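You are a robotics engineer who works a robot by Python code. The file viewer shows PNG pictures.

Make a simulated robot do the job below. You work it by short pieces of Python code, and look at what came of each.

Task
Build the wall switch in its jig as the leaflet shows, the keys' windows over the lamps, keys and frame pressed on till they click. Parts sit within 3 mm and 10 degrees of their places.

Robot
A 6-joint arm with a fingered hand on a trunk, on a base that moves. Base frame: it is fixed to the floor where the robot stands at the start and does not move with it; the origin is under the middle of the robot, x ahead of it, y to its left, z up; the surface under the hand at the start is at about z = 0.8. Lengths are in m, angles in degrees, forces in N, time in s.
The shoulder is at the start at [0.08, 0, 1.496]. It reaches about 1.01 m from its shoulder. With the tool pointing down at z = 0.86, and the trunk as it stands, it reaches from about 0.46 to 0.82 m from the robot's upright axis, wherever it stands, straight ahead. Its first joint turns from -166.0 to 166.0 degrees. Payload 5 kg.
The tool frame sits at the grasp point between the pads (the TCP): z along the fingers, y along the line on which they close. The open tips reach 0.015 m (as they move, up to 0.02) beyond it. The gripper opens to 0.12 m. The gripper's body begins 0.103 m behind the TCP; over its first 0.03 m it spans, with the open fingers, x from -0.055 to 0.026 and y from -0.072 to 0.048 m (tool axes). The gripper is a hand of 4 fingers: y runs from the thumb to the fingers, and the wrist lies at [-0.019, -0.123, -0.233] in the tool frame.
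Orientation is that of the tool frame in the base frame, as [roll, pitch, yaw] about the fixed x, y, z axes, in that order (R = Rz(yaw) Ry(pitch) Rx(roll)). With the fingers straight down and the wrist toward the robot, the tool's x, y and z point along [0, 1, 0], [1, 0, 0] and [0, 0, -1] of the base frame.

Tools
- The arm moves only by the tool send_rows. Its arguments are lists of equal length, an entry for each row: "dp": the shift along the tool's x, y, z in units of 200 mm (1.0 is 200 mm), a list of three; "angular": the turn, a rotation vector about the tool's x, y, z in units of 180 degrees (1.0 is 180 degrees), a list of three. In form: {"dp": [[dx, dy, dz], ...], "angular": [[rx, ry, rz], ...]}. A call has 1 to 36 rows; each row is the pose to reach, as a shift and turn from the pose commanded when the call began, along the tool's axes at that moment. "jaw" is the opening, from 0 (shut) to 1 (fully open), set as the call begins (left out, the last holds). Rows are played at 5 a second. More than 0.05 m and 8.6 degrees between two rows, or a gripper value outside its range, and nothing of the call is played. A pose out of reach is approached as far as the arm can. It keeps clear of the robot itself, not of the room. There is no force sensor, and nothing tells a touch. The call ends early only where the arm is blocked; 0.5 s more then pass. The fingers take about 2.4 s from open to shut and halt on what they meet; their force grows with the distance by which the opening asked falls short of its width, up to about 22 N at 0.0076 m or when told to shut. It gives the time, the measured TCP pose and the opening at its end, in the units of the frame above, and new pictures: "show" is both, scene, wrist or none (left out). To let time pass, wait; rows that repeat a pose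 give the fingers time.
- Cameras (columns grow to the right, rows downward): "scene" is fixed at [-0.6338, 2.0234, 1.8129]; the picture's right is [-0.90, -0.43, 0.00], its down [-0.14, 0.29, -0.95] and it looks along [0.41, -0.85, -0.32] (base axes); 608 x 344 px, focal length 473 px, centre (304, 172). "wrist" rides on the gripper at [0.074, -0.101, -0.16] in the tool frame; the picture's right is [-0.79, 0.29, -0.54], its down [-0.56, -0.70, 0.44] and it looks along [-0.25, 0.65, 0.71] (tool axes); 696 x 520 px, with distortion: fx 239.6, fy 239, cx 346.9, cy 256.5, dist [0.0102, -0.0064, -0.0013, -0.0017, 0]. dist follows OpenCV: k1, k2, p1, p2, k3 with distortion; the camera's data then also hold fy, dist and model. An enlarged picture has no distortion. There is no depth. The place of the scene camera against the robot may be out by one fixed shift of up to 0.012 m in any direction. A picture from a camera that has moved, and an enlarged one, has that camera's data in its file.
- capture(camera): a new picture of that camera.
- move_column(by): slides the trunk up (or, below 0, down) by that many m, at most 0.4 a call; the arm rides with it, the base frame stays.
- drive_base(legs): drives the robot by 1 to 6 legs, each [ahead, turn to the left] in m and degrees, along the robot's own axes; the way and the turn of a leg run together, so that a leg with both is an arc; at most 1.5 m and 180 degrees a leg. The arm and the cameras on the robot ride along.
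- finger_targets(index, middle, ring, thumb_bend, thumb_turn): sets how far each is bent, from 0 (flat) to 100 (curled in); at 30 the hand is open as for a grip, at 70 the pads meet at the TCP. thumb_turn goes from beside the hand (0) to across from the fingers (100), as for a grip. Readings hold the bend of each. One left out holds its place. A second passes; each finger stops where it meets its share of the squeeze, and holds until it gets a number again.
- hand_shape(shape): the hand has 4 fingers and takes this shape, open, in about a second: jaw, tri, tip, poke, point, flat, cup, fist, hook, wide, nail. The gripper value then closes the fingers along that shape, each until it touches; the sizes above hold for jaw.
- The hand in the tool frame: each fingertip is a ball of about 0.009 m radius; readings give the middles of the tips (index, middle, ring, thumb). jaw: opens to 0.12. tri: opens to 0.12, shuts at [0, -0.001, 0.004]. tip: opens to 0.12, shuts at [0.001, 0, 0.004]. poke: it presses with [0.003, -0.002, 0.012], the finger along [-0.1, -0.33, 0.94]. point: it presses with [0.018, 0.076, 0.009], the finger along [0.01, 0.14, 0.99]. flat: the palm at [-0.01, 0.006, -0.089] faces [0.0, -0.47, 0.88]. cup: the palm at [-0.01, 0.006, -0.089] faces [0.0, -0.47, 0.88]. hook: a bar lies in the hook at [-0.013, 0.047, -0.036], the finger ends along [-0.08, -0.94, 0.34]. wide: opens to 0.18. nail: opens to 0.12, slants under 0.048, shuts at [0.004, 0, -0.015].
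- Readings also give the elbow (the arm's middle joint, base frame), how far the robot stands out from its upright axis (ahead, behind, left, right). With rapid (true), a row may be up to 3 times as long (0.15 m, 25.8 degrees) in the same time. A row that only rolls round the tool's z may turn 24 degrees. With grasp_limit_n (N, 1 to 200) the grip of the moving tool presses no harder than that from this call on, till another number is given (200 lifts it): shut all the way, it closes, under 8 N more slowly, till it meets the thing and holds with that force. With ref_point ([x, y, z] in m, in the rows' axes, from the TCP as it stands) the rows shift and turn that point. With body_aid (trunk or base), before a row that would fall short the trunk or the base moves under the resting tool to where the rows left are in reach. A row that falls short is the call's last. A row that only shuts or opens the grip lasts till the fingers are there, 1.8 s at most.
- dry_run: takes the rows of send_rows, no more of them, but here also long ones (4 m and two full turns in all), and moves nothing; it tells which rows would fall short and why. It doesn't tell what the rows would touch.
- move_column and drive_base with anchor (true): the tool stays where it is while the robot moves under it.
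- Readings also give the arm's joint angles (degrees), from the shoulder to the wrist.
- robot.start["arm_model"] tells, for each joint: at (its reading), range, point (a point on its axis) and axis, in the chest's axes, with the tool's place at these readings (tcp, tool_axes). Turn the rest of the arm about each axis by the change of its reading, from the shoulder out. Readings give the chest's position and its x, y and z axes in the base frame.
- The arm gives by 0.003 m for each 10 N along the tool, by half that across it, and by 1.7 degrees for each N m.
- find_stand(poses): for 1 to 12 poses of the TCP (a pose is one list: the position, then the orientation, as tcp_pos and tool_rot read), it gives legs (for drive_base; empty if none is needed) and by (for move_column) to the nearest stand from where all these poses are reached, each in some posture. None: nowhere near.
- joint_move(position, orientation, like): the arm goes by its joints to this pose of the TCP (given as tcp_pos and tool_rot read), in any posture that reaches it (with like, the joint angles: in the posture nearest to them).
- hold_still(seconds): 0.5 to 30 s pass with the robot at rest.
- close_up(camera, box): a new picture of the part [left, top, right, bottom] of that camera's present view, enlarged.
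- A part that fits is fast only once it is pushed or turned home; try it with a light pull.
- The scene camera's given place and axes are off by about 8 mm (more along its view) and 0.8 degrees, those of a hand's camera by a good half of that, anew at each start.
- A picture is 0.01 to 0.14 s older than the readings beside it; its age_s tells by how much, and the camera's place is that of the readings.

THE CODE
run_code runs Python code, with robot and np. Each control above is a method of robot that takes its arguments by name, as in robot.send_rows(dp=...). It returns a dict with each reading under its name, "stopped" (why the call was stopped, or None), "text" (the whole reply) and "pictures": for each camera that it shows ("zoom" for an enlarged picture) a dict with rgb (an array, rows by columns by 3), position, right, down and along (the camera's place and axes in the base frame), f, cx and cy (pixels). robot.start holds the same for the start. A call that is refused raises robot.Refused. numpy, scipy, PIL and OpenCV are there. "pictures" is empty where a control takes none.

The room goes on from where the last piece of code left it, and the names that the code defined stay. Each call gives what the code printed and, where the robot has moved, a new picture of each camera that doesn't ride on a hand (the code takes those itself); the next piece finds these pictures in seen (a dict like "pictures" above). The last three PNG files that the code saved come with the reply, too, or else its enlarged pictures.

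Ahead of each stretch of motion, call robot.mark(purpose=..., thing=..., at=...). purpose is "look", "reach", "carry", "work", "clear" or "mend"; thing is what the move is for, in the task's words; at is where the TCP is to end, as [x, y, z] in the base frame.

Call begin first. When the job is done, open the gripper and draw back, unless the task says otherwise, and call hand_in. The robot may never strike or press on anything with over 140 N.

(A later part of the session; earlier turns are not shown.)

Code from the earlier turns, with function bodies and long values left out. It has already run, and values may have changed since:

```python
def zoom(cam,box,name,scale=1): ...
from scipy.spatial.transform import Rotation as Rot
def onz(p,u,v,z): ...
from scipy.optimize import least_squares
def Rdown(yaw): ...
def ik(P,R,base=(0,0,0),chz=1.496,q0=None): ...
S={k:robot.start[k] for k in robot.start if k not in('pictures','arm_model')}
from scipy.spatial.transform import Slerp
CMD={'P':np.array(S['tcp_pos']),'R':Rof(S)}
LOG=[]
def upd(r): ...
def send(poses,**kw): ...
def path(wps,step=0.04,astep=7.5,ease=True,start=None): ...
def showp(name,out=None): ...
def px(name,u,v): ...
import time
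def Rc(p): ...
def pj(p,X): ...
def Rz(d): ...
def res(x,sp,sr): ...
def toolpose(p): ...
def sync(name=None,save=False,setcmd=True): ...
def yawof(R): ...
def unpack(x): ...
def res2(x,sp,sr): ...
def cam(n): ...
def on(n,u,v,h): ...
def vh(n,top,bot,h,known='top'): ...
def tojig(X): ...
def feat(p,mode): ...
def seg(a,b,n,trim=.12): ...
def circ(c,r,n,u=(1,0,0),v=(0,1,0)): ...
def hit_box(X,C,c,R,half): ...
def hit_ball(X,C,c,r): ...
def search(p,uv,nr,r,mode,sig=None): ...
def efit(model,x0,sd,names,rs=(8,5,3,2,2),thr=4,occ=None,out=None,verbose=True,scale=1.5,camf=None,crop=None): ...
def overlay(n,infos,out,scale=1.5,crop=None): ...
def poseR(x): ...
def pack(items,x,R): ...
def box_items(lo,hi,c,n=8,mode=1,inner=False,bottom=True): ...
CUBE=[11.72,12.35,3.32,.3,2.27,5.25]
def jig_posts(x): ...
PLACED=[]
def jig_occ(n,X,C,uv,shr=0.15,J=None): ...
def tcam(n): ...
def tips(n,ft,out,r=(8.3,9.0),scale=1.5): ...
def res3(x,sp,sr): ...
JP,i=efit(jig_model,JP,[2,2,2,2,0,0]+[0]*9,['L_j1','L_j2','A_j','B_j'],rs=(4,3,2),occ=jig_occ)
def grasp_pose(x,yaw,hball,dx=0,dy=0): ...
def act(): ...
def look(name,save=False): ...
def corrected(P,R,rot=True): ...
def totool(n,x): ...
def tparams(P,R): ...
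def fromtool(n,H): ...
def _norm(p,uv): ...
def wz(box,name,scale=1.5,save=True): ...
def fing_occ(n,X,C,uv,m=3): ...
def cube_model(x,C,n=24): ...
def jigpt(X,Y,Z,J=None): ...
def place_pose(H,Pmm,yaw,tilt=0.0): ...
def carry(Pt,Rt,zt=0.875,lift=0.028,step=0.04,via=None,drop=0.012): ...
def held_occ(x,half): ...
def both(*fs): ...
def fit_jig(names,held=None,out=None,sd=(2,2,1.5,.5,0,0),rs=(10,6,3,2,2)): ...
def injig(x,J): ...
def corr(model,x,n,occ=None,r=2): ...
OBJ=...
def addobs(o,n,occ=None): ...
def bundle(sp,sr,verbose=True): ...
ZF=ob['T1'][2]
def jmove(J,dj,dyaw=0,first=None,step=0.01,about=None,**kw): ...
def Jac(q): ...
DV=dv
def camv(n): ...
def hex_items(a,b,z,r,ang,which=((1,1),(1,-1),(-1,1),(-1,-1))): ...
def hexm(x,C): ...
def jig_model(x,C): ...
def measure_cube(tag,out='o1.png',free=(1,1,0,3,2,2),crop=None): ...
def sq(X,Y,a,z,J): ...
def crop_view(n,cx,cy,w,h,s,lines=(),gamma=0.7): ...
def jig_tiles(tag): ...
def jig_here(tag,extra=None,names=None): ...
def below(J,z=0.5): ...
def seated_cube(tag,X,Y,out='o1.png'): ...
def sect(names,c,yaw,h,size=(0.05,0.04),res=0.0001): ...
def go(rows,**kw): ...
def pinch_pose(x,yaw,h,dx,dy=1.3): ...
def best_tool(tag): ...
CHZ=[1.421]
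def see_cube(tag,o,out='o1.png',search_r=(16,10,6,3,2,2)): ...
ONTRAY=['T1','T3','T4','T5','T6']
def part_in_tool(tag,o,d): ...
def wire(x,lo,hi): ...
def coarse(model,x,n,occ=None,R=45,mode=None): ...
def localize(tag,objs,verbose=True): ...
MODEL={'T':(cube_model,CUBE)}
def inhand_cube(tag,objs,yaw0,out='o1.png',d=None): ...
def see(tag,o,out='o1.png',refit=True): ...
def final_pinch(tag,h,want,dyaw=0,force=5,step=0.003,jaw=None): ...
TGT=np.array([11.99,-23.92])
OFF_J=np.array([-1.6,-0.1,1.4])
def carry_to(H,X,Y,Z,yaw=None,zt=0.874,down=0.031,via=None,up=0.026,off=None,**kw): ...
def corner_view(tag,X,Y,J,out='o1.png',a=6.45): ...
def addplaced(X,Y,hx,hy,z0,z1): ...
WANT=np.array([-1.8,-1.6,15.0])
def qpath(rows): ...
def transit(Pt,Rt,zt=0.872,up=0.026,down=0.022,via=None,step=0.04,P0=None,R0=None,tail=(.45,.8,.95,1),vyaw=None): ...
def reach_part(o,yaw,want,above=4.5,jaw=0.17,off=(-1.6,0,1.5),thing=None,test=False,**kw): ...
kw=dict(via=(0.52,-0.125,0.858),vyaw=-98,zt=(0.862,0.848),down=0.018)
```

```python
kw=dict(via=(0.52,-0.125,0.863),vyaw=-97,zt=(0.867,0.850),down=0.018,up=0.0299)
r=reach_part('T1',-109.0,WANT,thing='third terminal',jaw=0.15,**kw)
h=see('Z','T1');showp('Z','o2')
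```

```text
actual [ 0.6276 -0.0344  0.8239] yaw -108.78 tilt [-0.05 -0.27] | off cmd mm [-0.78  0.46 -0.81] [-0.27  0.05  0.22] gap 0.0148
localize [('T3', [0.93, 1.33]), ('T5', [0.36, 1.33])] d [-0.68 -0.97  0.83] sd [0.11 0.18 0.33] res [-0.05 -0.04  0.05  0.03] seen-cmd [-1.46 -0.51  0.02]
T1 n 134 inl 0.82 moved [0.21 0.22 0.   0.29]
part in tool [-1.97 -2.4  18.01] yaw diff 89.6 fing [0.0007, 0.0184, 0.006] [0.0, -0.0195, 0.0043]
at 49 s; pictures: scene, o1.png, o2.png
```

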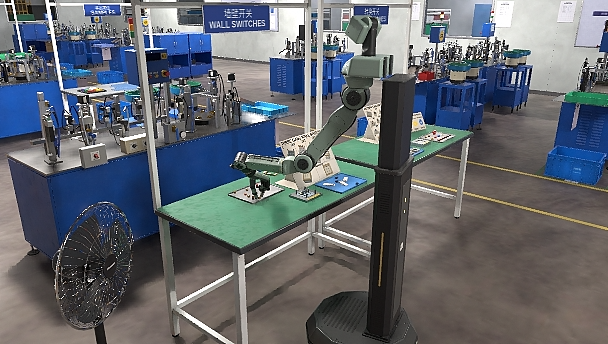

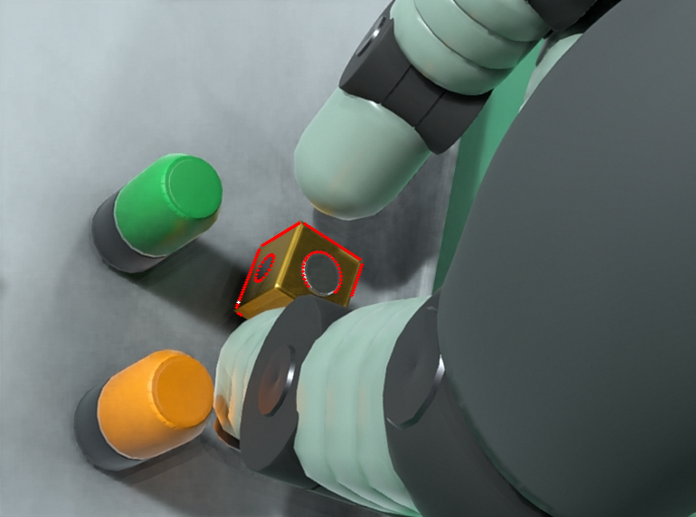

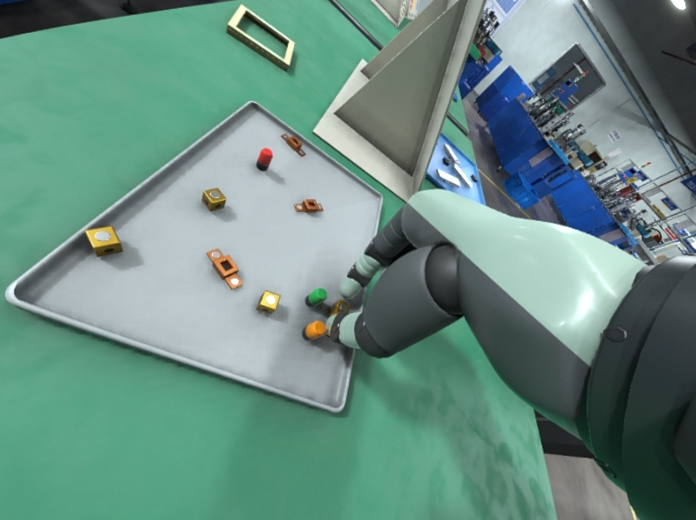

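```python
def cyl_items(c,r0,z0,r1,z1,n=10):
    a=np.arctan2(c[1],c[0]);it=[]
    D=np.hypot(c[0],c[1]);zm=(z0+z1)/2;sl=(r1-r0)/(z1-z0)
    b=np.arccos(np.clip(((r0+r1)/2+sl*(c[2]-zm))/D,-1,1))
    for s_ in(-1,1):
        u=np.array([np.cos(a+s_*b),np.sin(a+s_*b),0]);it.append((seg(u*r0+[0,0,z0],u*r1+[0,0,z1],n),0,b>.05))
    return it
def lamp_model(x,C):  # r base, h base, r body, h body, r top, h
    R=poseR(x);c=R.T@(C-x[:3]);rb,hb,rr,hr,rt,h=x[6:12];u=c[:2]/np.linalg.norm(c[:2]);it=[]
    for r_,z_,side in((rb,0,1),(rr,hb,1),(rt,h,-1)):
        k=circ([0,0,z_],r_,48);dot=k[0][:,:2]@u/r_;it.append((k,0,dot*side>(.15 if side>0 else .3)))
    it+=cyl_items(c,rb,0,rb,hb,6)+cyl_items(c,rr,hb,rr,hr,10)
    return pack(it,x,R)
LAMP=[5.85,6.8,5.7,16,4.4,19.6]
for nm,xy in(('green',(651.8,-37.5)),('orange',(651.1,-9.7))):
    x,i=efit(lamp_model,np.r_[xy,ZF,0,0,0,LAMP],[1,1,0,0,0,0,.5,1.5,.5,0,1,1],['A_a','C_a','B_a'],rs=(8,5,3,2,2),camf=camv,out='o_%s.png'%nm,scale=3,crop=50)
    OBJ['L'+nm]=x[:4].copy();LAMP=list(x[6:])
dZ=np.array([-0.68,-0.97,0.83])
for nm in('green','orange'):
    x=np.r_[OBJ['L'+nm][:3]-dZ,0,0,0,LAMP]
    x,i=efit(lamp_model,x,[1,1,0,0,3,3]+[0]*6,['Z_f'],rs=(8,5,3,2,2),out='o3.png',scale=2,crop=60);print(x[:3]+dZ-OBJ['L'+nm][:3],totool('Z_f',x)[0])
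```

```text
fit [651.56 -37.35 806.74   0.     0.     0.     5.95   7.45   5.88  16.     4.76  20.06] n 283/286 inl 0.94 med 0.24 sd [0.02 0.03 0.   0.   0.   0.   0.02 0.08 0.02 0.   0.05 0.12]
fit [651.    -9.51 806.74   0.     0.     0.     5.95   7.62   5.97  16.     4.86  19.74] n 276/287 inl 0.91 med 0.33 sd [0.01 0.02 0.   0.   0.   0.   0.02 0.09 0.01 0.   0.04 0.12]
fit [652.37 -36.24 805.91   0.     0.07  -0.39   5.95   7.62   5.97  16.     4.86  19.74] n 96/96 inl 0.97 med 0.24 sd [0.04 0.04 0.   0.   0.2  0.23 0.   0.   0.   0.   0.   0.  ]
[0.1305 0.1433 0.    ] [23.9956 -6.3204 18.0115]
fit [651.77  -8.41 805.91   0.     0.04  -0.18   5.95   7.62   5.97  16.     4.86  19.74] n 90/95 inl 0.97 med 0.27 sd [0.04 0.04 0.   0.   0.18 0.2  0.   0.   0.   0.   0.   0.  ]
[0.0914 0.1247 0.    ] [ 14.4774 -32.4714  17.8785]
at 49 s; pictures: o_green.png, o_orange.png, o3.png
```

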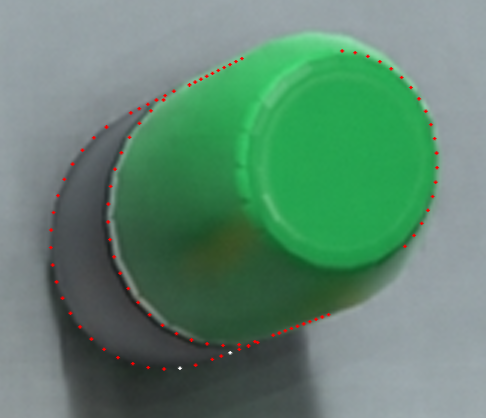

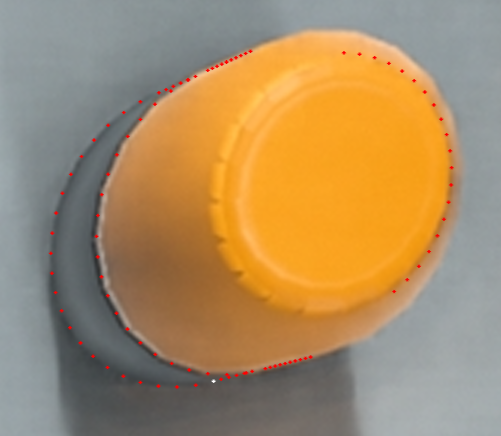

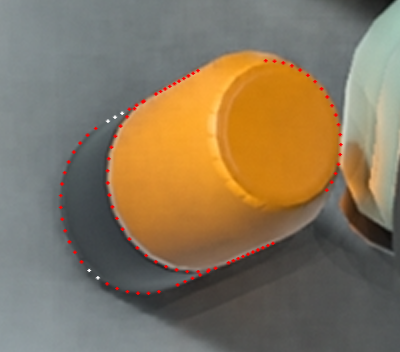

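```python
MODEL['L']=(lamp_model,LAMP);ONTRAY+=['Lgreen','Lorange']
DV['Z']=np.r_[dZ,0,0,0]
for nm,bx in dict(Z_b1=[168,225,284,312],Z_b2=[235,130,351,217],Z_fr=[205,0,321,87]).items(): wz(bx,nm,save=False)
kw=dict(zt=(0.850,0.848),down=0.02,up=0.024)
r=reach_part('T3',-99.0,WANT,thing='third terminal',jaw=0.15,off=(-1.2,-.3,0.2),**kw)
h=see('AA','T3')
```

```text
actual [ 0.6918 -0.0266  0.8265] yaw -99.01 tilt [-0.11 -0.33] | off cmd mm [0.03 0.91 0.45] [-0.33  0.11 -0.01] gap 0.0148
code58:16: RuntimeWarning: Mean of empty slice.
  v,u=np.unravel_index(sc.argmax(),sc.shape);m=X[vis].mean(0);q=pj(c,m/1000)[0]+[u-R,v-R]
numpy/_core/_methods.py:136: RuntimeWarning: invalid value encountered in divide
  ret = um.true_divide(
localize [('T4', [1.39, 0.77]), ('T5', [1.27, 0.67])] d [-1.3  -0.5   0.29] sd [0.11 0.35 0.44] res [-0.03 -0.    0.02  0.  ] seen-cmd [-1.28  0.41  0.74]
T3 n 140 inl 0.86 moved [-0.05  0.16  0.   -0.23]
part in tool [-1.66 -1.18 20.03] yaw diff 1.2 fing [0.0007, 0.0184, 0.006] [0.0, -0.0195, 0.0043]
at 51 s; pictures: scene, o1.png
```

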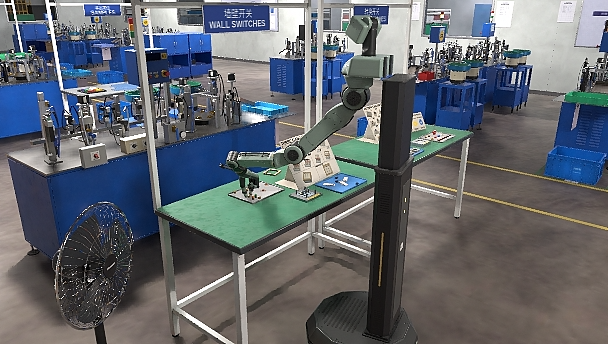

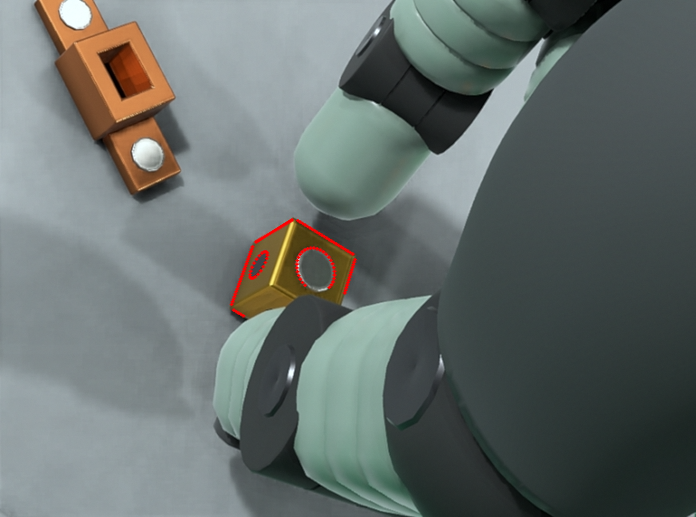

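```python
import warnings;warnings.filterwarnings('ignore')
WANT=np.array([-1.8,-1.5,15.4])
final_pinch('AA',h,WANT,force=4)
ONTRAY.remove('T3')
H=inhand_cube('AB',ONTRAY,-97.8)
```

```text
part in tool [-1.66 -1.18 20.03] want [-1.8 -1.5 15.4]
down: tcp-cmd [-1.3  1.9 -0.3] [0.0007, 0.0184, 0.006] [0.0, -0.0195, 0.0043]
pinched 0.0045 [0.0024, 0.0132, 0.006] [-0.0001, -0.0145, 0.0036]
actual [ 0.6914 -0.0265  0.8217] yaw -99.10 tilt [-0.19 -0.39] | off cmd mm [-0.53  1.33  0.3 ] [-0.39  0.19 -0.1 ] gap 0.0045
localize [('T4', [0.28, 1.18]), ('T5', [0.35, 1.21])] d [-0.32 -1.27 -0.1 ] sd [0.11 0.35 0.43] res [ 0.03 -0.   -0.03 -0.  ] seen-cmd [-0.85  0.05  0.2 ]
fit [689.21 -24.7  806.84 -95.36   0.45   3.29  11.72  12.35   3.32   0.3    2.27   5.25] n 82/90 inl 0.95 med 0.21 sd [0.04 0.07 0.   0.37 0.32 0.53 0.   0.   0.   0.   0.   0.  ]
H [-2.38 -1.6  14.86] yaw in hand 3.7
at 53 s; pictures: scene, o1.png
```

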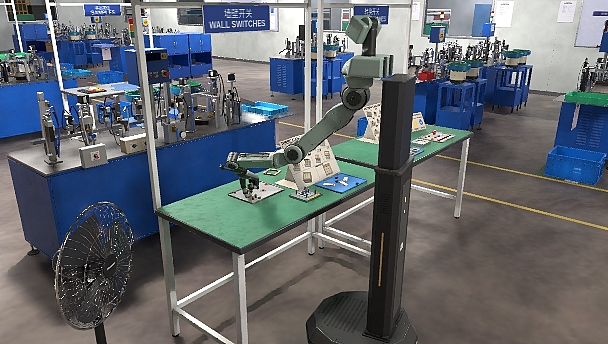

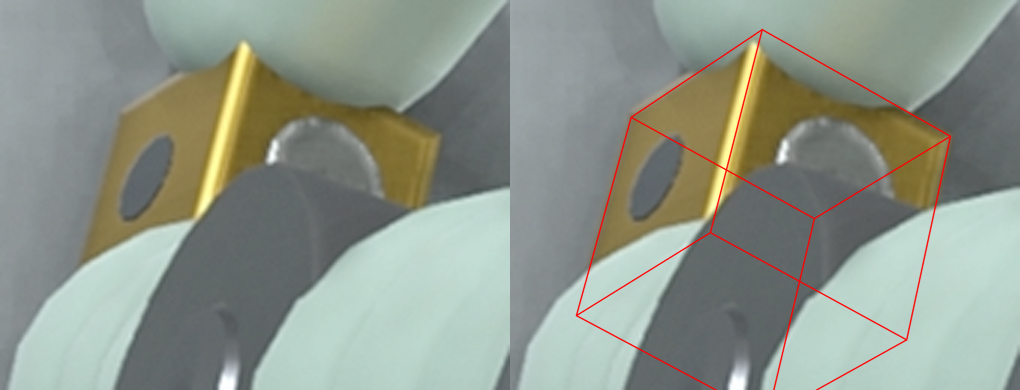

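```python
def carry_to(H,X,Y,Z,yaw=None,off=None,test=False,jaw=None,limit=None,**kw):
    Pt,Rt=place_pose(H,jigpt(X,Y,Z),JP[3]-90 if yaw is None else yaw);Rt=Rz(-.25)@Rt
    kw.setdefault('tail',(.25,.6,.85,.96,1));kw.setdefault('down',(33-Z)/1000);kw.setdefault('up',.028)
    rows=transit(Pt-(OFF_J if off is None else off)/1000,Rt,**kw)
    if test: print(np.c_[[a for a,b in rows],[yawof(b) for a,b in rows],qpath(rows)].round(3));return
    return go(rows,**({} if limit is None else {'grasp_limit_n':limit}))
TGT=np.array([11.99,0]);OFF_J=np.array([-2.0,0,1.4])
robot.mark(purpose='carry',thing='terminal to the back pocket of L2',at=place_pose(H,jigpt(*TGT,4),JP[3]-90)[0].tolist())
r=carry_to(H,TGT[0]+.3,TGT[1]-.3,8.5,zt=(.855,.866),via=(0.55,-0.115,0.862),vyaw=-98);print(r['fingertips'][0],r['fingertips'][3],r['finger_gap'])
q,J,xc=measure_cube('AC')
```

```text
[0.0024, 0.0132, 0.006] [-0.0001, -0.0145, 0.0036] 0.0041
actual [ 0.431  -0.1901  0.8397] yaw -108.59 tilt [-0.15 -0.16] | off cmd mm [-0.27  1.77  0.17] [-0.16  0.15  0.02] gap 0.0041
cube inl 0.86 n 84, jig inl 0.93 n 349 in hand [-1.77 -2.02 14.86] 
PART IN JIG [ 12.98  -0.35   8.   -91.98   0.21   3.89] tool seen - cmd [-2.03 -0.44  0.89]
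at 56 s; pictures: scene, o1.png
```

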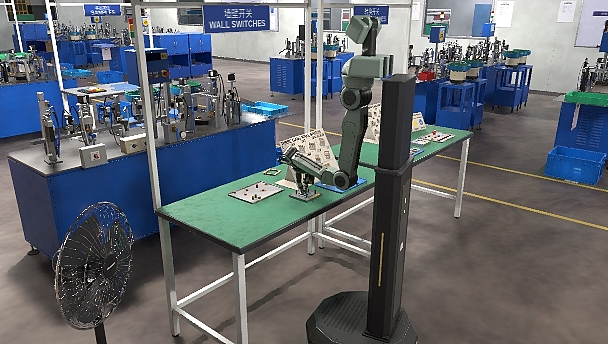

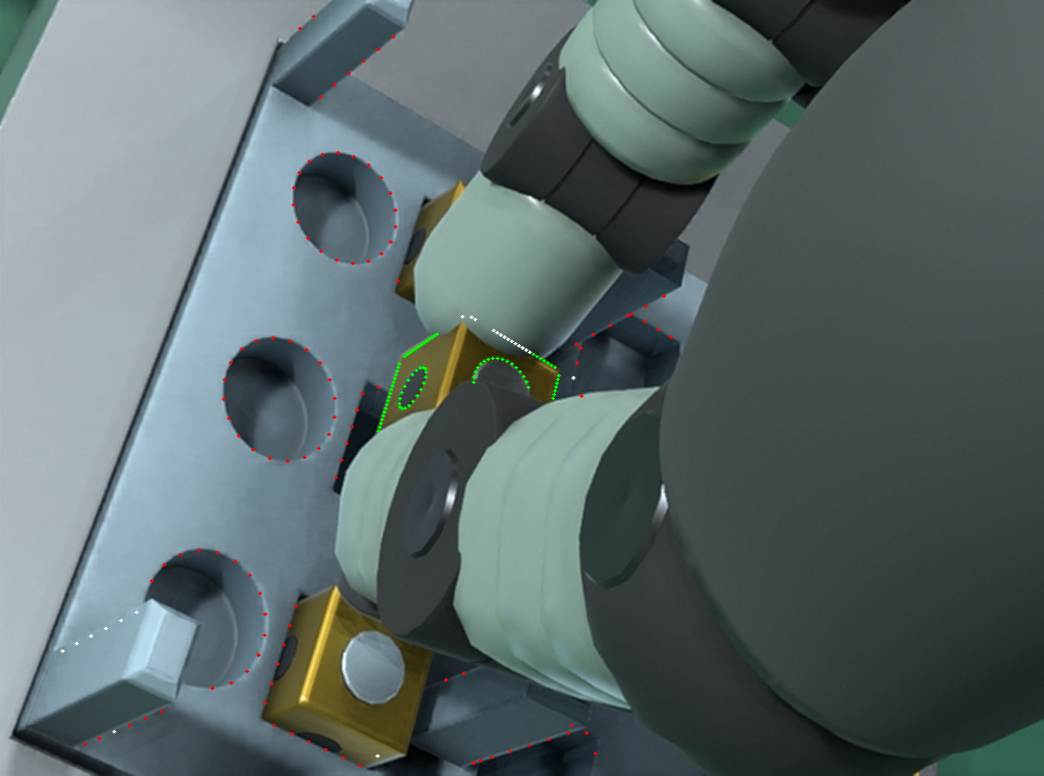

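```python
Hn=totool('AC_f',xc)
r=jmove(J,np.array([TGT[0]+.1,TGT[1]+.2,6.2])-q[:3],dyaw=1.7,about=Hn[0],step=0.001,grasp_limit_n=1.5)
H=Hn
q,J,xc=measure_cube('AD',crop=20);print(S['fingertips'][0],S['fingertips'][3],S['finger_gap'])
```

```text
actual [ 0.4303 -0.19    0.8394] yaw -106.80 tilt [-0.19 -0.13] | off cmd mm [-0.33  1.11  1.71] [-0.13  0.19  0.11] gap 0.0059
cube inl 0.88 n 77, jig inl 0.95 n 330 in hand [-1.71 -2.48 14.86] 
PART IN JIG [ 12.4    1.47   6.82 -91.89   0.67   5.42] tool seen - cmd [-1.59  0.3   1.52]
[0.0024, 0.0132, 0.006] [0.0017, -0.015, 0.0043] 0.0059
at 57 s; pictures: scene, o1.png
```

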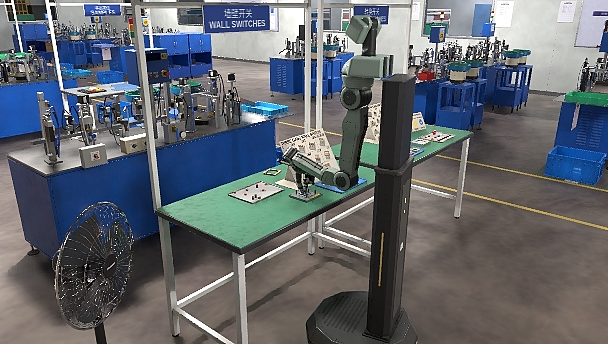

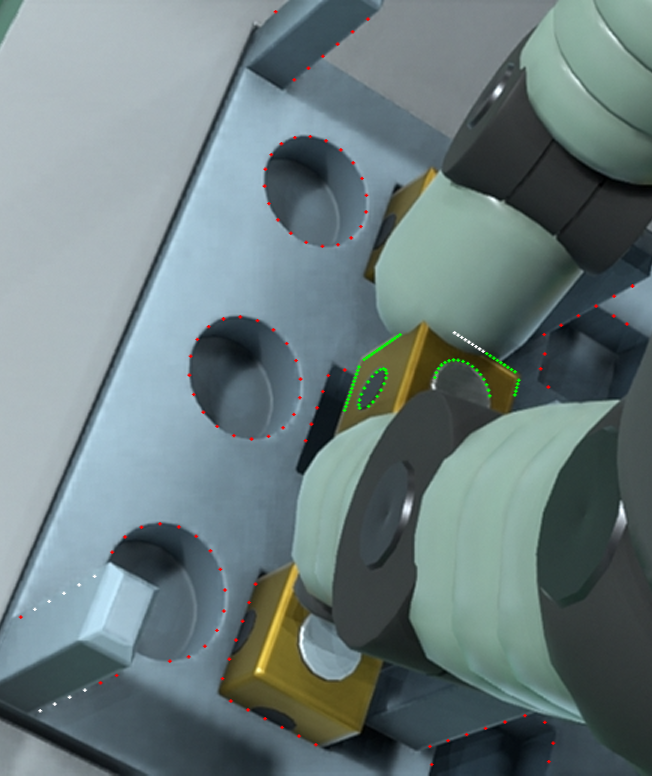

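```python
Hn=totool('AD_f',xc);H=Hn
r=jmove(J,[-0.15,-0.85,-0.4],dyaw=1.5,about=Hn[0],step=0.001)
q,J,xc=measure_cube('AE',crop=20);print(S['fingertips'][0],S['fingertips'][3],S['finger_gap'])
# bias test: an upright, free terminal fitted with only the edges that show in a pinch
xs,i=efit(cube_model,np.r_[fromtool('AA_f',(h,Rz(-99).T@Rz(0)@Rdown(-99).T@Rz(-99)*0+Rdown(-99).T@Rz(-97.8))),CUBE],[2,2,0,4,0,0]+[0]*6,['AA_f'],occ=fing_occ,rs=(6,3,2,2))
ok=ic_ok=None
c=cam('AE_f');X_,_,_,v_=cube_model(xc,c['position']*1000);mask=fing_occ('AE_f',X_,c['position']*1000,pj(c,X_/1000))
xs2,i=efit(cube_model,xs,[1,1,0,3,2,2]+[0]*6,['AA_f'],occ=lambda n,X,C,uv:mask|fing_occ(n,X,C,uv),rs=(4,3,2,2))
print(totool('AA_f',xs2)[0]-totool('AA_f',xs)[0])
```

```text
actual [ 0.4299 -0.1913  0.839 ] yaw -105.44 tilt [-0.03 -0.19] | off cmd mm [-0.47  0.57  1.7 ] [-0.19  0.03 -0.04] gap 0.0042
cube inl 0.90 n 77, jig inl 0.90 n 316 in hand [-1.69 -2.06 14.86] 
PART IN JIG [ 12.56   0.16   6.91 -91.64   0.68   3.11] tool seen - cmd [-1.34  0.17  2.  ]
[0.0024, 0.0132, 0.006] [0.0017, -0.015, 0.0043] 0.0042
fit [690.32 -25.36 806.45 -97.76  -0.06  -0.35  11.72  12.35   3.32   0.3    2.27   5.25] n 140/140 inl 0.85 med 0.28 sd [0.02 0.02 0.   0.26 0.   0.   0.   0.   0.   0.   0.   0.  ]
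fit [690.36 -25.18 806.45 -98.15  -0.05   1.24  11.72  12.35   3.32   0.3    2.27   5.25] n 91/91 inl 0.95 med 0.23 sd [0.04 0.08 0.   0.35 0.33 0.59 0.   0.   0.   0.   0.   0.  ]
[ 0.0101 -0.1778 -0.0011]
at 58 s; pictures: scene, o1.png
```

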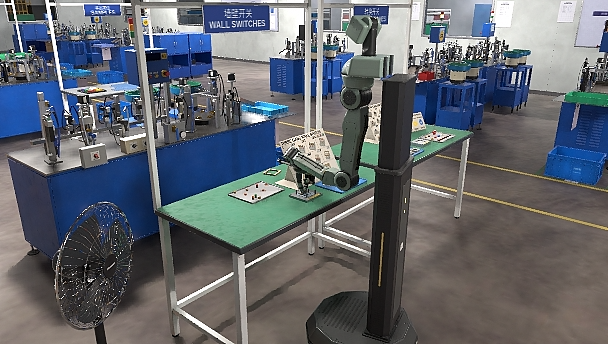

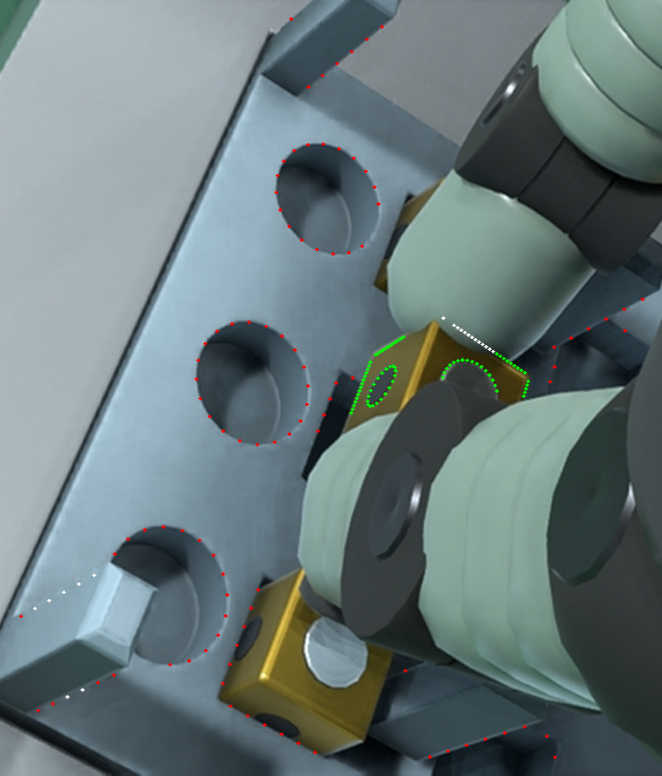

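```python
r=jmove(J,[0.1,0,1.2],step=0.001)
q,J,xc=measure_cube('AF',crop=20);print(S['fingertips'][0],S['fingertips'][3],S['finger_gap'])
```

```text
actual [ 0.4293 -0.1916  0.8393] yaw -105.50 tilt [-0.1 -0.2] | off cmd mm [-1.15  0.26  0.84] [-0.2   0.1  -0.09] gap 0.0041
cube inl 0.87 n 86, jig inl 0.94 n 331 in hand [-1.7  -2.15 14.86] 
PART IN JIG [ 11.99  -0.2    7.25 -91.56   0.79   2.97] tool seen - cmd [-2.08 -0.11  1.14]
[0.0024, 0.0132, 0.006] [0.0004, -0.0153, 0.0037] 0.0041
at 59 s; pictures: scene, o1.png
```

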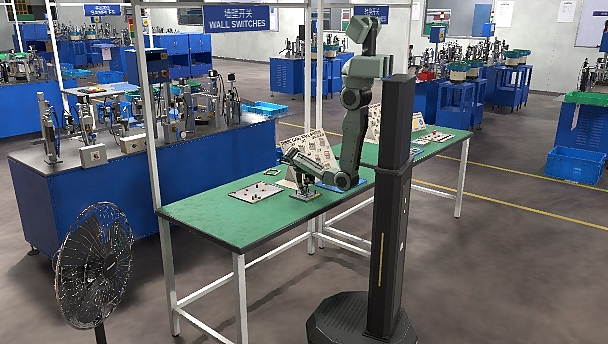

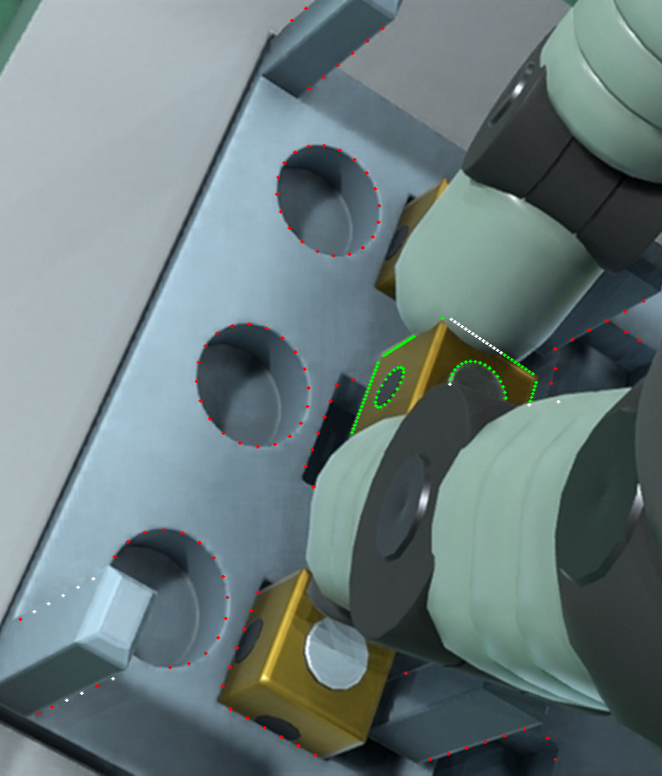

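```python
robot.mark(purpose='clear',thing='terminal in the back pocket of L2',at=(CMD['P']+[0,0,.03]).tolist())
r=send([(CMD['P'],CMD['R'])],jaw=0.15);look('AG');print(S['t'],S['fingertips'][0],S['fingertips'][3])
wz([290,262,406,349],'AG_f')
addplaced(*TGT,5.9,5.9,0,7)
seated_cube('AG',*TGT,out=None)
```

```text
actual [ 0.4293 -0.1918  0.8393] yaw -105.49 tilt [-0.12 -0.23] | off cmd mm [-1.09  0.15  0.82] [-0.23  0.12 -0.09] gap 0.024
60.3 [0.0011, 0.0177, 0.005] [0.0009, -0.0214, 0.0027]
seated: [ 11.93  -0.08  -3.19 -79.89 -12.3   -1.13] n 61 inl 0.74 jig inl 0.88
tool seen - cmd [-2.   -0.47  1.32] tool in jig [13.87 -2.7  22.29]
at 60 s; pictures: scene, AG_f.png
```

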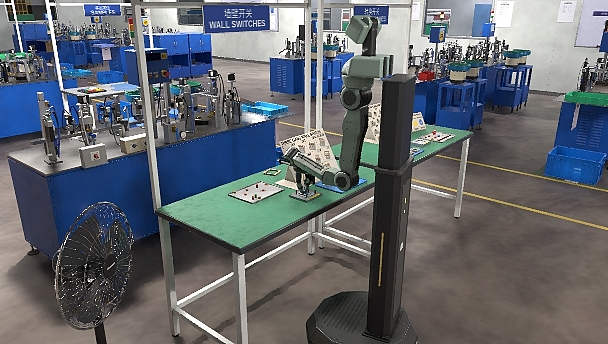

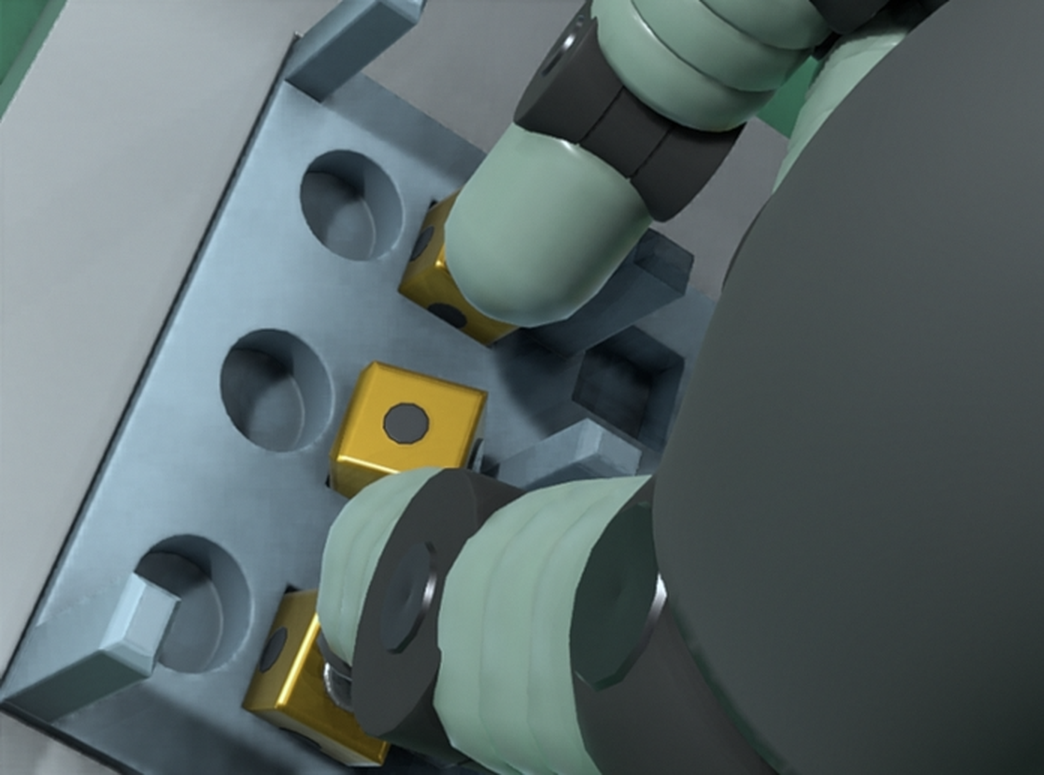

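```python
J,ij=jig_here('AG')
def cube_free(x,C):  # centre, rotation vector (deg) after R0
    R=FREE['R']@Rot.from_rotvec(np.radians(x[3:6])).as_matrix();o=x[:3]-R@[0,0,6.175]
    X,Tn,md,vis=cube_model(np.r_[0,0,0,0,0,0,CUBE],R.T@(C-o));return X@R.T+o,Tn@R.T,md,vis
FREE={}
def pnp_cube(n,J,obs,c0,R0):
    def f(x):
        R=poseR(J)@Rot.from_rotvec(x[3:]).as_matrix()@R0
        return np.concatenate([pj(cam(n),(jigpt(*x[:3],J)+R@np.array(p_))/1000)[0]-px(n,*uv) for p_,uv in obs]+[(x[:3]-c0)/3])
    s=least_squares(f,np.r_[c0,0,0,0]);return s.x[:3],Rot.from_rotvec(s.x[3:]).as_matrix()@R0,s.fun
a=5.86;b=6.175
obs=[((a,-a,-b),(373,360)),((a,-a,b),(488,392)),((a,a,-b),(337,457)),((a,0,-.92),(405,423)),((-a,-a,b),None)]
obs=[o for o in obs if o[1]]
c,R,f=pnp_cube('AG_f',J,obs,np.array([12,0,4.]),Rot.from_euler('y',-70,degrees=True).as_matrix());print(c,R.round(2),f.round(1))
FREE['R']=poseR(J)@R
x,i=efit(cube_free,np.r_[jigpt(*c,J),0,0,0],[1,1,1.5,8,8,8],['AG_f'],occ=both(fing_occ,below(J)),rs=(6,4,3,2,2),out='o1.png',scale=3,crop=90)
Rj=poseR(J).T@FREE['R']@Rot.from_rotvec(np.radians(x[3:6])).as_matrix();cj=poseR(J).T@(x[:3]-J[:3]);print(cj,'\n',Rj.round(3))
print(np.array([cj+Rj@[i_*a,j_*a,k_*b] for i_ in(1,-1) for j_ in(1,-1) for k_ in(1,-1)]).round(1))
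zoom('scene',[290,175,325,200],'sc.png',1.5);
```

```text
[11.9754  0.4072  3.5356] [[ 0.5   0.   -0.87]
 [-0.03  1.   -0.01]
 [ 0.87  0.03  0.5 ]] [-0.   0.   0.1  0.3 -0.   0.3 -0.  -0.7 -0.   0.1 -0.2]
fit [ 429.13 -188.26  820.48    0.26   -0.52   -0.68] n 88/107 inl 0.83 med 0.16 sd [0.38 0.34 0.7  0.33 0.48 1.25]
[12.7866  0.6449  3.4343] 
 [[ 0.49   0.007 -0.871]
 [-0.039  0.999 -0.014]
 [ 0.871  0.041  0.49 ]]
[[10.3  6.2 11.8]
 [21.1  6.4  5.8]
 [10.2 -5.5 11.3]
 [21.  -5.4  5.3]
 [ 4.6  6.6  1.6]
 [15.3  6.8 -4.5]
 [ 4.5 -5.1  1.1]
 [15.3 -4.9 -4.9]]
at 60 s; pictures: o1.png, sc.png
```

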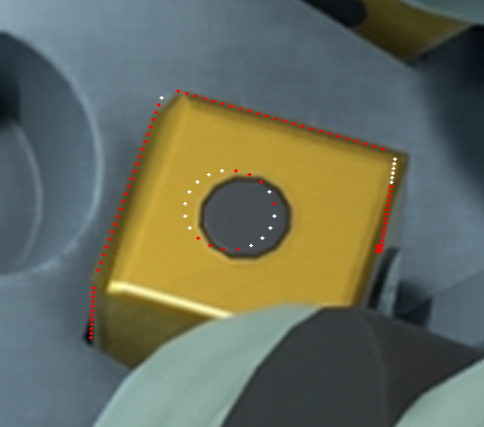

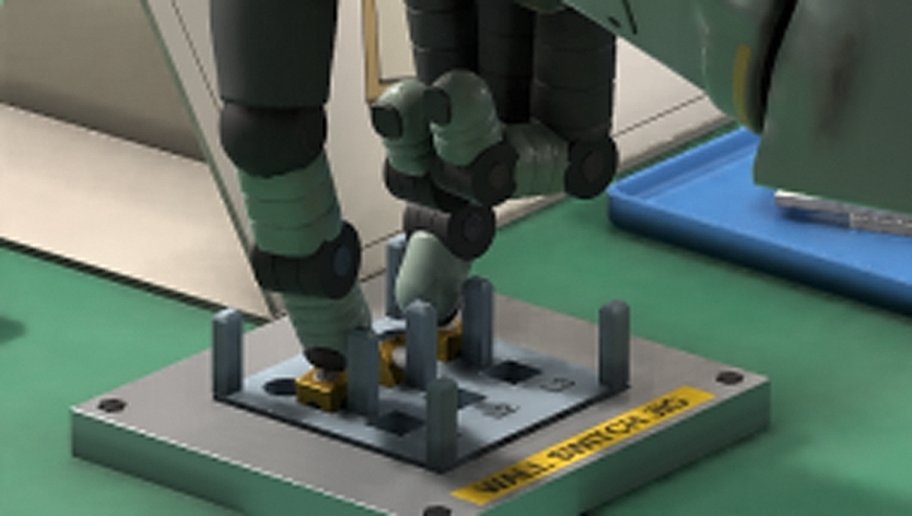

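```python
def sim2d(paths,mu,muf,T=1.6,x0=(12.0,3.3,60.),rf=8.7,kf=1500.,dt=4e-5,rec=8,m=0.012):
    N=len(paths);a,b=5.86e-3,6.175e-3;I=m*((2*a)**2+(2*b)**2)/12;mu=np.array(mu)[:,None];muf=np.array(muf)
    p=np.tile(np.array(x0[:2])/1000,(N,1));th=np.full(N,np.radians(x0[2]));v=np.zeros((N,2));w=np.zeros(N)
    loc=np.array([[a,b],[a,-b],[-a,b],[-a,-b]]);xl,xr,fl=5.55e-3,18.45e-3,-5.8e-3;rims=np.array([[xl,0],[xr,0]])
    k=1.2e4;c=4.;st=np.zeros((N,7));out=[];ts=np.linspace(0,T,len(paths[0]));PA=np.array(paths)/1000;n=int(T/dt);fmax=np.zeros(N)
    for it in range(n):
        t=it*dt;j=min(int(t/ts[1]),len(ts)-2);fv=(PA[:,j+1]-PA[:,j])/ts[1];fp=PA[:,j]+fv*(t-ts[j])
        cs,sn=np.cos(th)[:,None],np.sin(th)[:,None]
        rx=cs*loc[:,0]-sn*loc[:,1];rz=sn*loc[:,0]+cs*loc[:,1];X=p[:,:1]+rx;Z=p[:,1:]+rz
        # corners against ground, walls, floor, post
        d=np.zeros((N,4));nx=np.zeros((N,4));nz=np.ones((N,4))
        L=(X<xl)&(Z<0);Rr=(X>xr)&(Z<0)
        side=(L&(xl-X<-Z))|(Rr&(X-xr<-Z));d=np.where(L|Rr,np.where(side,np.where(L,xl-X,X-xr),-Z),0);nx=np.where(side,np.where(L,1.,-1.),0);nz=np.where(side,0.,1.)
        F_=(Z<fl)&(fl-Z>d);d=np.where(F_,fl-Z,d);nx=np.where(F_,0,nx);nz=np.where(F_,1.,nz)
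        Po=(X<3.46e-3)&(Z>0);d=np.where(Po,3.46e-3-X,d);nx=np.where(Po,1.,nx);nz=np.where(Po,0.,nz)
        # rims and finger against the faces
        qx=np.c_[np.tile(rims[:,0],(N,1)),fp[:,0]]-p[:,:1];qz=np.c_[np.tile(rims[:,1],(N,1)),fp[:,1]]-p[:,1:]
        lx=cs*qx+sn*qz;lz=-sn*qx+cs*qz;ex=a-abs(lx);ez=b-abs(lz)
        d2=np.maximum(np.minimum(ex,ez),0);ux=np.where(ex<ez,-np.sign(lx),0);uz=np.where(ex<ez,0,-np.sign(lz))
        cx=np.clip(lx[:,2],-a,a);cz=np.clip(lz[:,2],-b,b);D=np.hypot(lx[:,2]-cx,lz[:,2]-cz)+1e-9
        d2[:,2]=np.maximum(rf/1000-D,0);ux[:,2]=(cx-lx[:,2])/D;uz[:,2]=(cz-lz[:,2])/D;lx[:,2]=cx;lz[:,2]=cz
        d=np.c_[d,d2];nx=np.c_[nx,cs*ux-sn*uz];nz=np.c_[nz,sn*ux+cs*uz];rx=np.c_[rx,cs*lx-sn*lz];rz=np.c_[rz,sn*lx+cs*lz]
        vx=v[:,:1]-w[:,None]*rz;vz=v[:,1:]+w[:,None]*rx;vx[:,6]-=fv[:,0];vz[:,6]-=fv[:,1]
        K=np.r_[[k]*6,kf];vn=vx*nx+vz*nz;vt=-vx*nz+vz*nx;fn=np.maximum(K*d-c*vn*(d>0),0)*(d>0)
        lim=np.c_[np.tile(mu,(1,6)),muf]*fn;st=np.clip(st-K*vt*dt,-lim,lim);ft=np.clip(st-c*.5*vt,-lim,lim)
        fx=fn*nx-ft*nz;fz=fn*nz+ft*nx;fmax=np.maximum(fmax,fn[:,6])
        v+=dt*np.c_[fx.sum(1)/m,fz.sum(1)/m-9.81];w+=dt*(rx*fz-rz*fx).sum(1)/I;p+=dt*v;th+=dt*w
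        if (it+1)%(n//rec)==0: out.append(np.c_[p*1000,np.degrees(th)])
    return np.array(out),fmax
def poly(pts,n=21):
    pts=np.array(pts,float);return np.stack([np.interp(np.linspace(0,len(pts)-1,n),np.arange(len(pts)),pts[:,i]) for i in(0,1)],1)
cands={'down24':[(24,18),(24,14),(24,10),(24,10),(30,22),(30,30)],'down26':[(26,17),(26,13),(26,9.5),(26,9.5),(32,22),(32,30)],'down22':[(22,19),(22,15),(22,11),(22,11),(28,22),(28,30)],
'diag':[(20,19),(22,15),(25,11),(27,10),(32,20),(32,30)],'top8':[(11,21),(11,18.5),(15,18.5),(19,18.5),(19,15),(19,28)],'top_b':[(12.6,21),(12.6,18.5),(17,18),(21,16),(21,14),(21,28)],'top_c':[(13,21),(13,19),(18,19),(22,19),(17,19),(17,14.5)]}
mus=[(.25,1.),(.5,1.),(.8,1.2),(1.,1.)]
t0=time.time();o,fm=sim2d([poly(c_) for c_ in cands.values() for _ in mus],[m_[0] for _ in cands for m_ in mus],[m_[1] for _ in cands for m_ in mus],T=1.2,rec=5);print(time.time()-t0)
k=0
for nme in cands:
    for m_ in mus: print(nme,m_,' '.join('(%.1f %.1f %3.0f)'%tuple(a_) for a_ in o[:,k]),'F %.1f'%fm[k]);k+=1
```

```text
25.0634765625
down24 (0.25, 1.0) (12.3 2.5  56) (11.9 2.6  38) (11.9 2.6  38) (11.9 2.7  38) (11.9 2.7  38) F 0.7
down24 (0.5, 1.0) (12.1 2.5  55) (12.1 2.6  44) (11.9 2.6  42) (12.1 2.7  41) (12.1 2.7  41) F 1.9
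down24 (0.8, 1.2) (12.1 2.5  55) (12.5 2.5  51) (12.5 2.5  51) (12.1 2.5  55) (12.1 2.5  55) F 2.3
down24 (1.0, 1.0) (12.0 2.6  54) (12.5 2.5  50) (12.5 2.5  50) (12.1 2.5  55) (12.1 2.5  55) F 2.2
down26 (0.25, 1.0) (12.3 2.5  56) (12.2 2.7  46) (12.2 2.7  46) (12.0 2.7  47) (12.0 2.7  47) F 0.2
down26 (0.5, 1.0) (12.1 2.5  55) (12.1 2.7  48) (12.1 2.7  47) (12.0 2.7  49) (12.0 2.7  49) F 0.5
down26 (0.8, 1.2) (12.1 2.5  55) (12.4 2.5  52) (12.4 2.6  52) (12.1 2.5  55) (12.1 2.5  55) F 1.1
down26 (1.0, 1.0) (12.0 2.6  54) (12.4 2.6  52) (12.4 2.6  52) (12.1 2.6  54) (12.1 2.6  54) F 1.0
down22 (0.25, 1.0) (12.3 2.5  56) (11.9 2.5  41) (11.9 2.5  41) (12.1 2.7  40) (12.1 2.7  40) F 2.1
down22 (0.5, 1.0) (12.1 2.5  55) (12.5 2.4  52) (12.5 2.4  52) (12.1 2.5  55) (12.1 2.5  55) F 2.9
down22 (0.8, 1.2) (12.1 2.5  55) (12.5 2.4  51) (12.5 2.4  51) (12.1 2.5  55) (12.1 2.5  55) F 2.9
down22 (1.0, 1.0) (12.0 2.6  54) (12.4 2.4  51) (12.4 2.4  51) (12.1 2.5  55) (12.1 2.5  55) F 2.8
diag (0.25, 1.0) (12.3 2.5  56) (12.6 2.7  48) (11.9 2.6  53) (11.9 2.6  53) (11.9 2.6  53) F 0.3
diag (0.5, 1.0) (12.1 2.5  55) (12.6 2.6  52) (12.0 2.6  54) (12.0 2.6  54) (12.0 2.6  54) F 0.4
diag (0.8, 1.2) (12.1 2.5  55) (12.4 2.6  52) (12.1 2.5  55) (12.1 2.5  55) (12.1 2.5  55) F 0.3
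diag (1.0, 1.0) (12.0 2.6  54) (12.3 2.6  53) (12.1 2.5  55) (12.1 2.5  55) (12.1 2.5  55) F 0.2
top8 (0.25, 1.0) (12.4 2.4  56) (12.5 3.0  37) (14.3 5.1  12) (14.7 5.1   8) (12.3 2.5  56) F 8.6
top8 (0.5, 1.0) (12.2 2.5  55) (13.2 3.2  42) (15.1 5.1  16) (15.6 5.0  11) (13.0 2.8  63) F 8.6
top8 (0.8, 1.2) (12.1 2.5  54) (13.1 3.2  42) (15.0 5.1  16) (15.5 5.0  11) (13.0 3.0  65) F 8.6
top8 (1.0, 1.0) (12.0 2.5  54) (13.1 3.1  42) (15.0 5.1  16) (15.5 5.0  11) (13.0 3.0  65) F 8.6
top_b (0.25, 1.0) (12.4 2.4  56) (12.3 2.5  56) (12.3 2.5  56) (12.3 2.5  56) (12.3 2.5  56) F 1.2
top_b (0.5, 1.0) (12.2 2.5  55) (12.1 2.6  55) (12.2 2.5  55) (12.2 2.5  55) (12.2 2.5  55) F 1.3
top_b (0.8, 1.2) (12.1 2.5  54) (12.5 2.6  51) (12.1 2.5  55) (12.1 2.5  55) (12.1 2.5  55) F 1.4
top_b (1.0, 1.0) (12.0 2.5  54) (12.5 2.6  51) (12.1 2.5  55) (12.1 2.5  55) (12.1 2.5  55) F 1.4
top_c (0.25, 1.0) (12.4 2.5  56) (12.3 2.5  56) (12.3 2.5  56) (12.3 2.5  56) (12.4 2.3  55) F 2.9
top_c (0.5, 1.0) (12.1 2.5  55) (12.2 2.5  55) (12.2 2.5  55) (12.2 2.5  55) (12.2 2.3  54) F 2.9
top_c (0.8, 1.2) (12.1 2.5  54) (12.1 2.5  55) (12.1 2.5  55) (12.1 2.5  55) (12.2 2.4  54) F 2.9
top_c (1.0, 1.0) (12.0 2.5  54) (12.1 2.5  55) (12.1 2.5  55) (12.1 2.5  55) (12.1 2.4  54) F 2.9
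at 60 s; pictures: none, as the robot has not moved
```

```python
tc=tcam('A_f')
for uv in((437,258),(510,308),(441,232),(520,301)):
    print(uv,[(onz(tc,*px('A_f',*uv),z/1000)*1000).round(1) for z in(-7,-5.5,-4)])
ft=np.array(LOG[2]['fingertips']);tips('A_f',ft,'o1.png',r=(8.7,9.5))
def Rlean(yaw,lean): return Rdown(yaw)@Rot.from_euler('y',-lean,degrees=True).as_matrix()   # lean>0: hand's top toward tool +x
print(Rlean(0,20)[:,2])
for P,yaw in(((0.43,-0.19,0.826),-104.6),((0.50,-0.13,0.815),-90),((0.50,-0.13,0.815),-60),((0.62,-0.13,0.82),-90),((0.62,-0.13,0.82),-60),((0.40,-0.10,0.815),-75)):
    for ln in(-12,0,15,25):
        q_,e,el=ik(P,Rlean(yaw,ln),chz=1.421,q0=S['joint angles']);print(P,yaw,ln,q_.round(0),round(e,1))
```

```text
(437, 258) [array([ 6.7, 13.3, -7. ]), array([ 6. , 14.4, -5.5]), array([ 5.4, 15.5, -4. ])]
(510, 308) [array([-2.5, 13.1, -7. ]), array([-3.2, 14.2, -5.5]), array([-4. , 15.3, -4. ])]
(441, 232) [array([ 7.2, 16.2, -7. ]), array([ 6.6, 17.3, -5.5]), array([ 6. , 18.5, -4. ])]
(520, 301) [array([-3.3, 14.5, -7. ]), array([-4.1, 15.6, -5.5]), array([-4.8, 16.7, -4. ])]
[ 0.     -0.342  -0.9397]
(0.43, -0.19, 0.826) -104.6 -12 [ 10.  -8.   0. 111. -38. -94.  93.] 0.0
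(0.43, -0.19, 0.826) -104.6 0 [  10.   -1.    0.  106.  -38. -104.   85.] 0.0
(0.43, -0.19, 0.826) -104.6 15 [  11.    7.    0.   95.  -40. -114.   76.] 0.0
(0.43, -0.19, 0.826) -104.6 25 [  12.   12.    0.   86.  -41. -115.   71.] 18.1
(0.5, -0.13, 0.815) -90 -12 [  1.  -4.   0. 105. -37. -88.  90.] 0.0
(0.5, -0.13, 0.815) -90 0 [  1.   3.   0.  99. -38. -99.  82.] 0.0
(0.5, -0.13, 0.815) -90 15 [   1.   12.    0.   87.  -40. -108.   74.] 0.0
(0.5, -0.13, 0.815) -90 25 [   1.   17.    0.   77.  -41. -113.   70.] 0.0
(0.5, -0.13, 0.815) -60 -12 [ 11. -10.   0. 111. -22. -69.  55.] 0.0
(0.5, -0.13, 0.815) -60 0 [  6.  -5.   0. 107. -30. -80.  54.] 0.0
(0.5, -0.13, 0.815) -60 15 [  0.   2.   0.  99. -39. -92.  50.] 0.0
(0.5, -0.13, 0.815) -60 25 [ -2.   7.   0.  92. -44. -97.  47.] 0.0
(0.62, -0.13, 0.82) -90 -12 [  1.  13.   0.  85. -37. -86.  92.] 0.0
(0.62, -0.13, 0.82) -90 0 [  1.  20.   0.  76. -37. -95.  85.] 0.0
(0.62, -0.13, 0.82) -90 15 [   1.   31.    0.   59.  -38. -101.   81.] 0.0
(0.62, -0.13, 0.82) -90 25 [   1.   40.    0.   40.  -38. -102.   80.] 0.0
(0.62, -0.13, 0.82) -60 -12 [  8.   6.   0.  94. -24. -69.  58.] 0.0
(0.62, -0.13, 0.82) -60 0 [  4.  12.   0.  88. -30. -79.  56.] 0.0
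(0.62, -0.13, 0.82) -60 15 [  0.  20.   0.  77. -39. -88.  53.] 0.0
(0.62, -0.13, 0.82) -60 25 [ -2.  25.   0.  66. -44. -92.  52.] 0.0
(0.4, -0.1, 0.815) -75 -12 [ -0. -22.   0. 120. -33. -78.  80.] 0.0
(0.4, -0.1, 0.815) -75 0 [ -3. -15.   0. 117. -36. -92.  74.] 0.0
(0.4, -0.1, 0.815) -75 15 [  -5.   -7.    0.  109.  -41. -105.   65.] 0.0
(0.4, -0.1, 0.815) -75 25 [  -6.   -2.    0.  102.  -44. -111.   60.] 0.0
at 60 s; pictures: o1.png
```

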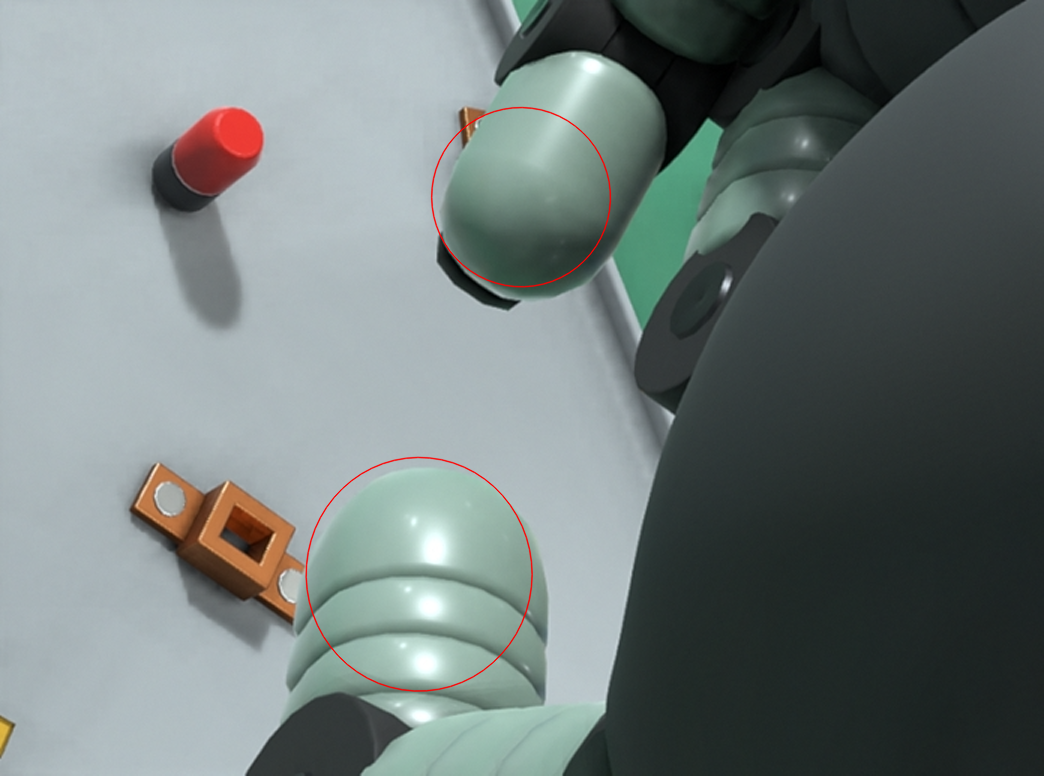

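```python
robot.mark(purpose='mend',thing='tipped terminal in the back pocket of L2',at=(jigpt(12,0,3)/1000).tolist())
P0=CMD['P'].copy()
r=send([(P0+[0,0,z],CMD['R']) for z in(.006,.017,.022)])
r=robot.hand_shape(shape='nail');upd(r)
r=send([(CMD['P'],CMD['R'])],jaw=0.12,grasp_limit_n=5);print(r['fingertips'],r['finger_gap'],r['t'])
r=send([(CMD['P']+[0,0,-z],CMD['R']) for z in(.008,.018,.023,.024)]);print(r['fingertips'],r['finger_gap'],r['t'])
look('AH');wz([290,262,406,349],'AH_f');jig_tiles('AH')
zs=zoom('scene',[288,170,328,200],'sc.png',1.9)
```

```text
[[0.0056, 0.0157, -0.015], [-0.012, -0.0042, -0.0561], [-0.0327, -0.0089, -0.066], [0.003, -0.0174, -0.0172]] 0.015 65.5
[[0.0056, 0.0169, -0.0148], [-0.0113, -0.0038, -0.0555], [-0.0337, -0.0091, -0.0651], [0.003, -0.0174, -0.0172]] 0.0147 66.6
actual [ 0.43   -0.1917  0.8387] yaw -105.41 tilt [-0.23 -0.2 ] | off cmd mm [-0.39  0.21  2.16] [-0.2   0.23 -0.  ] gap 0.0147
at 67 s; pictures: scene, AH_f.png, sc.png
```

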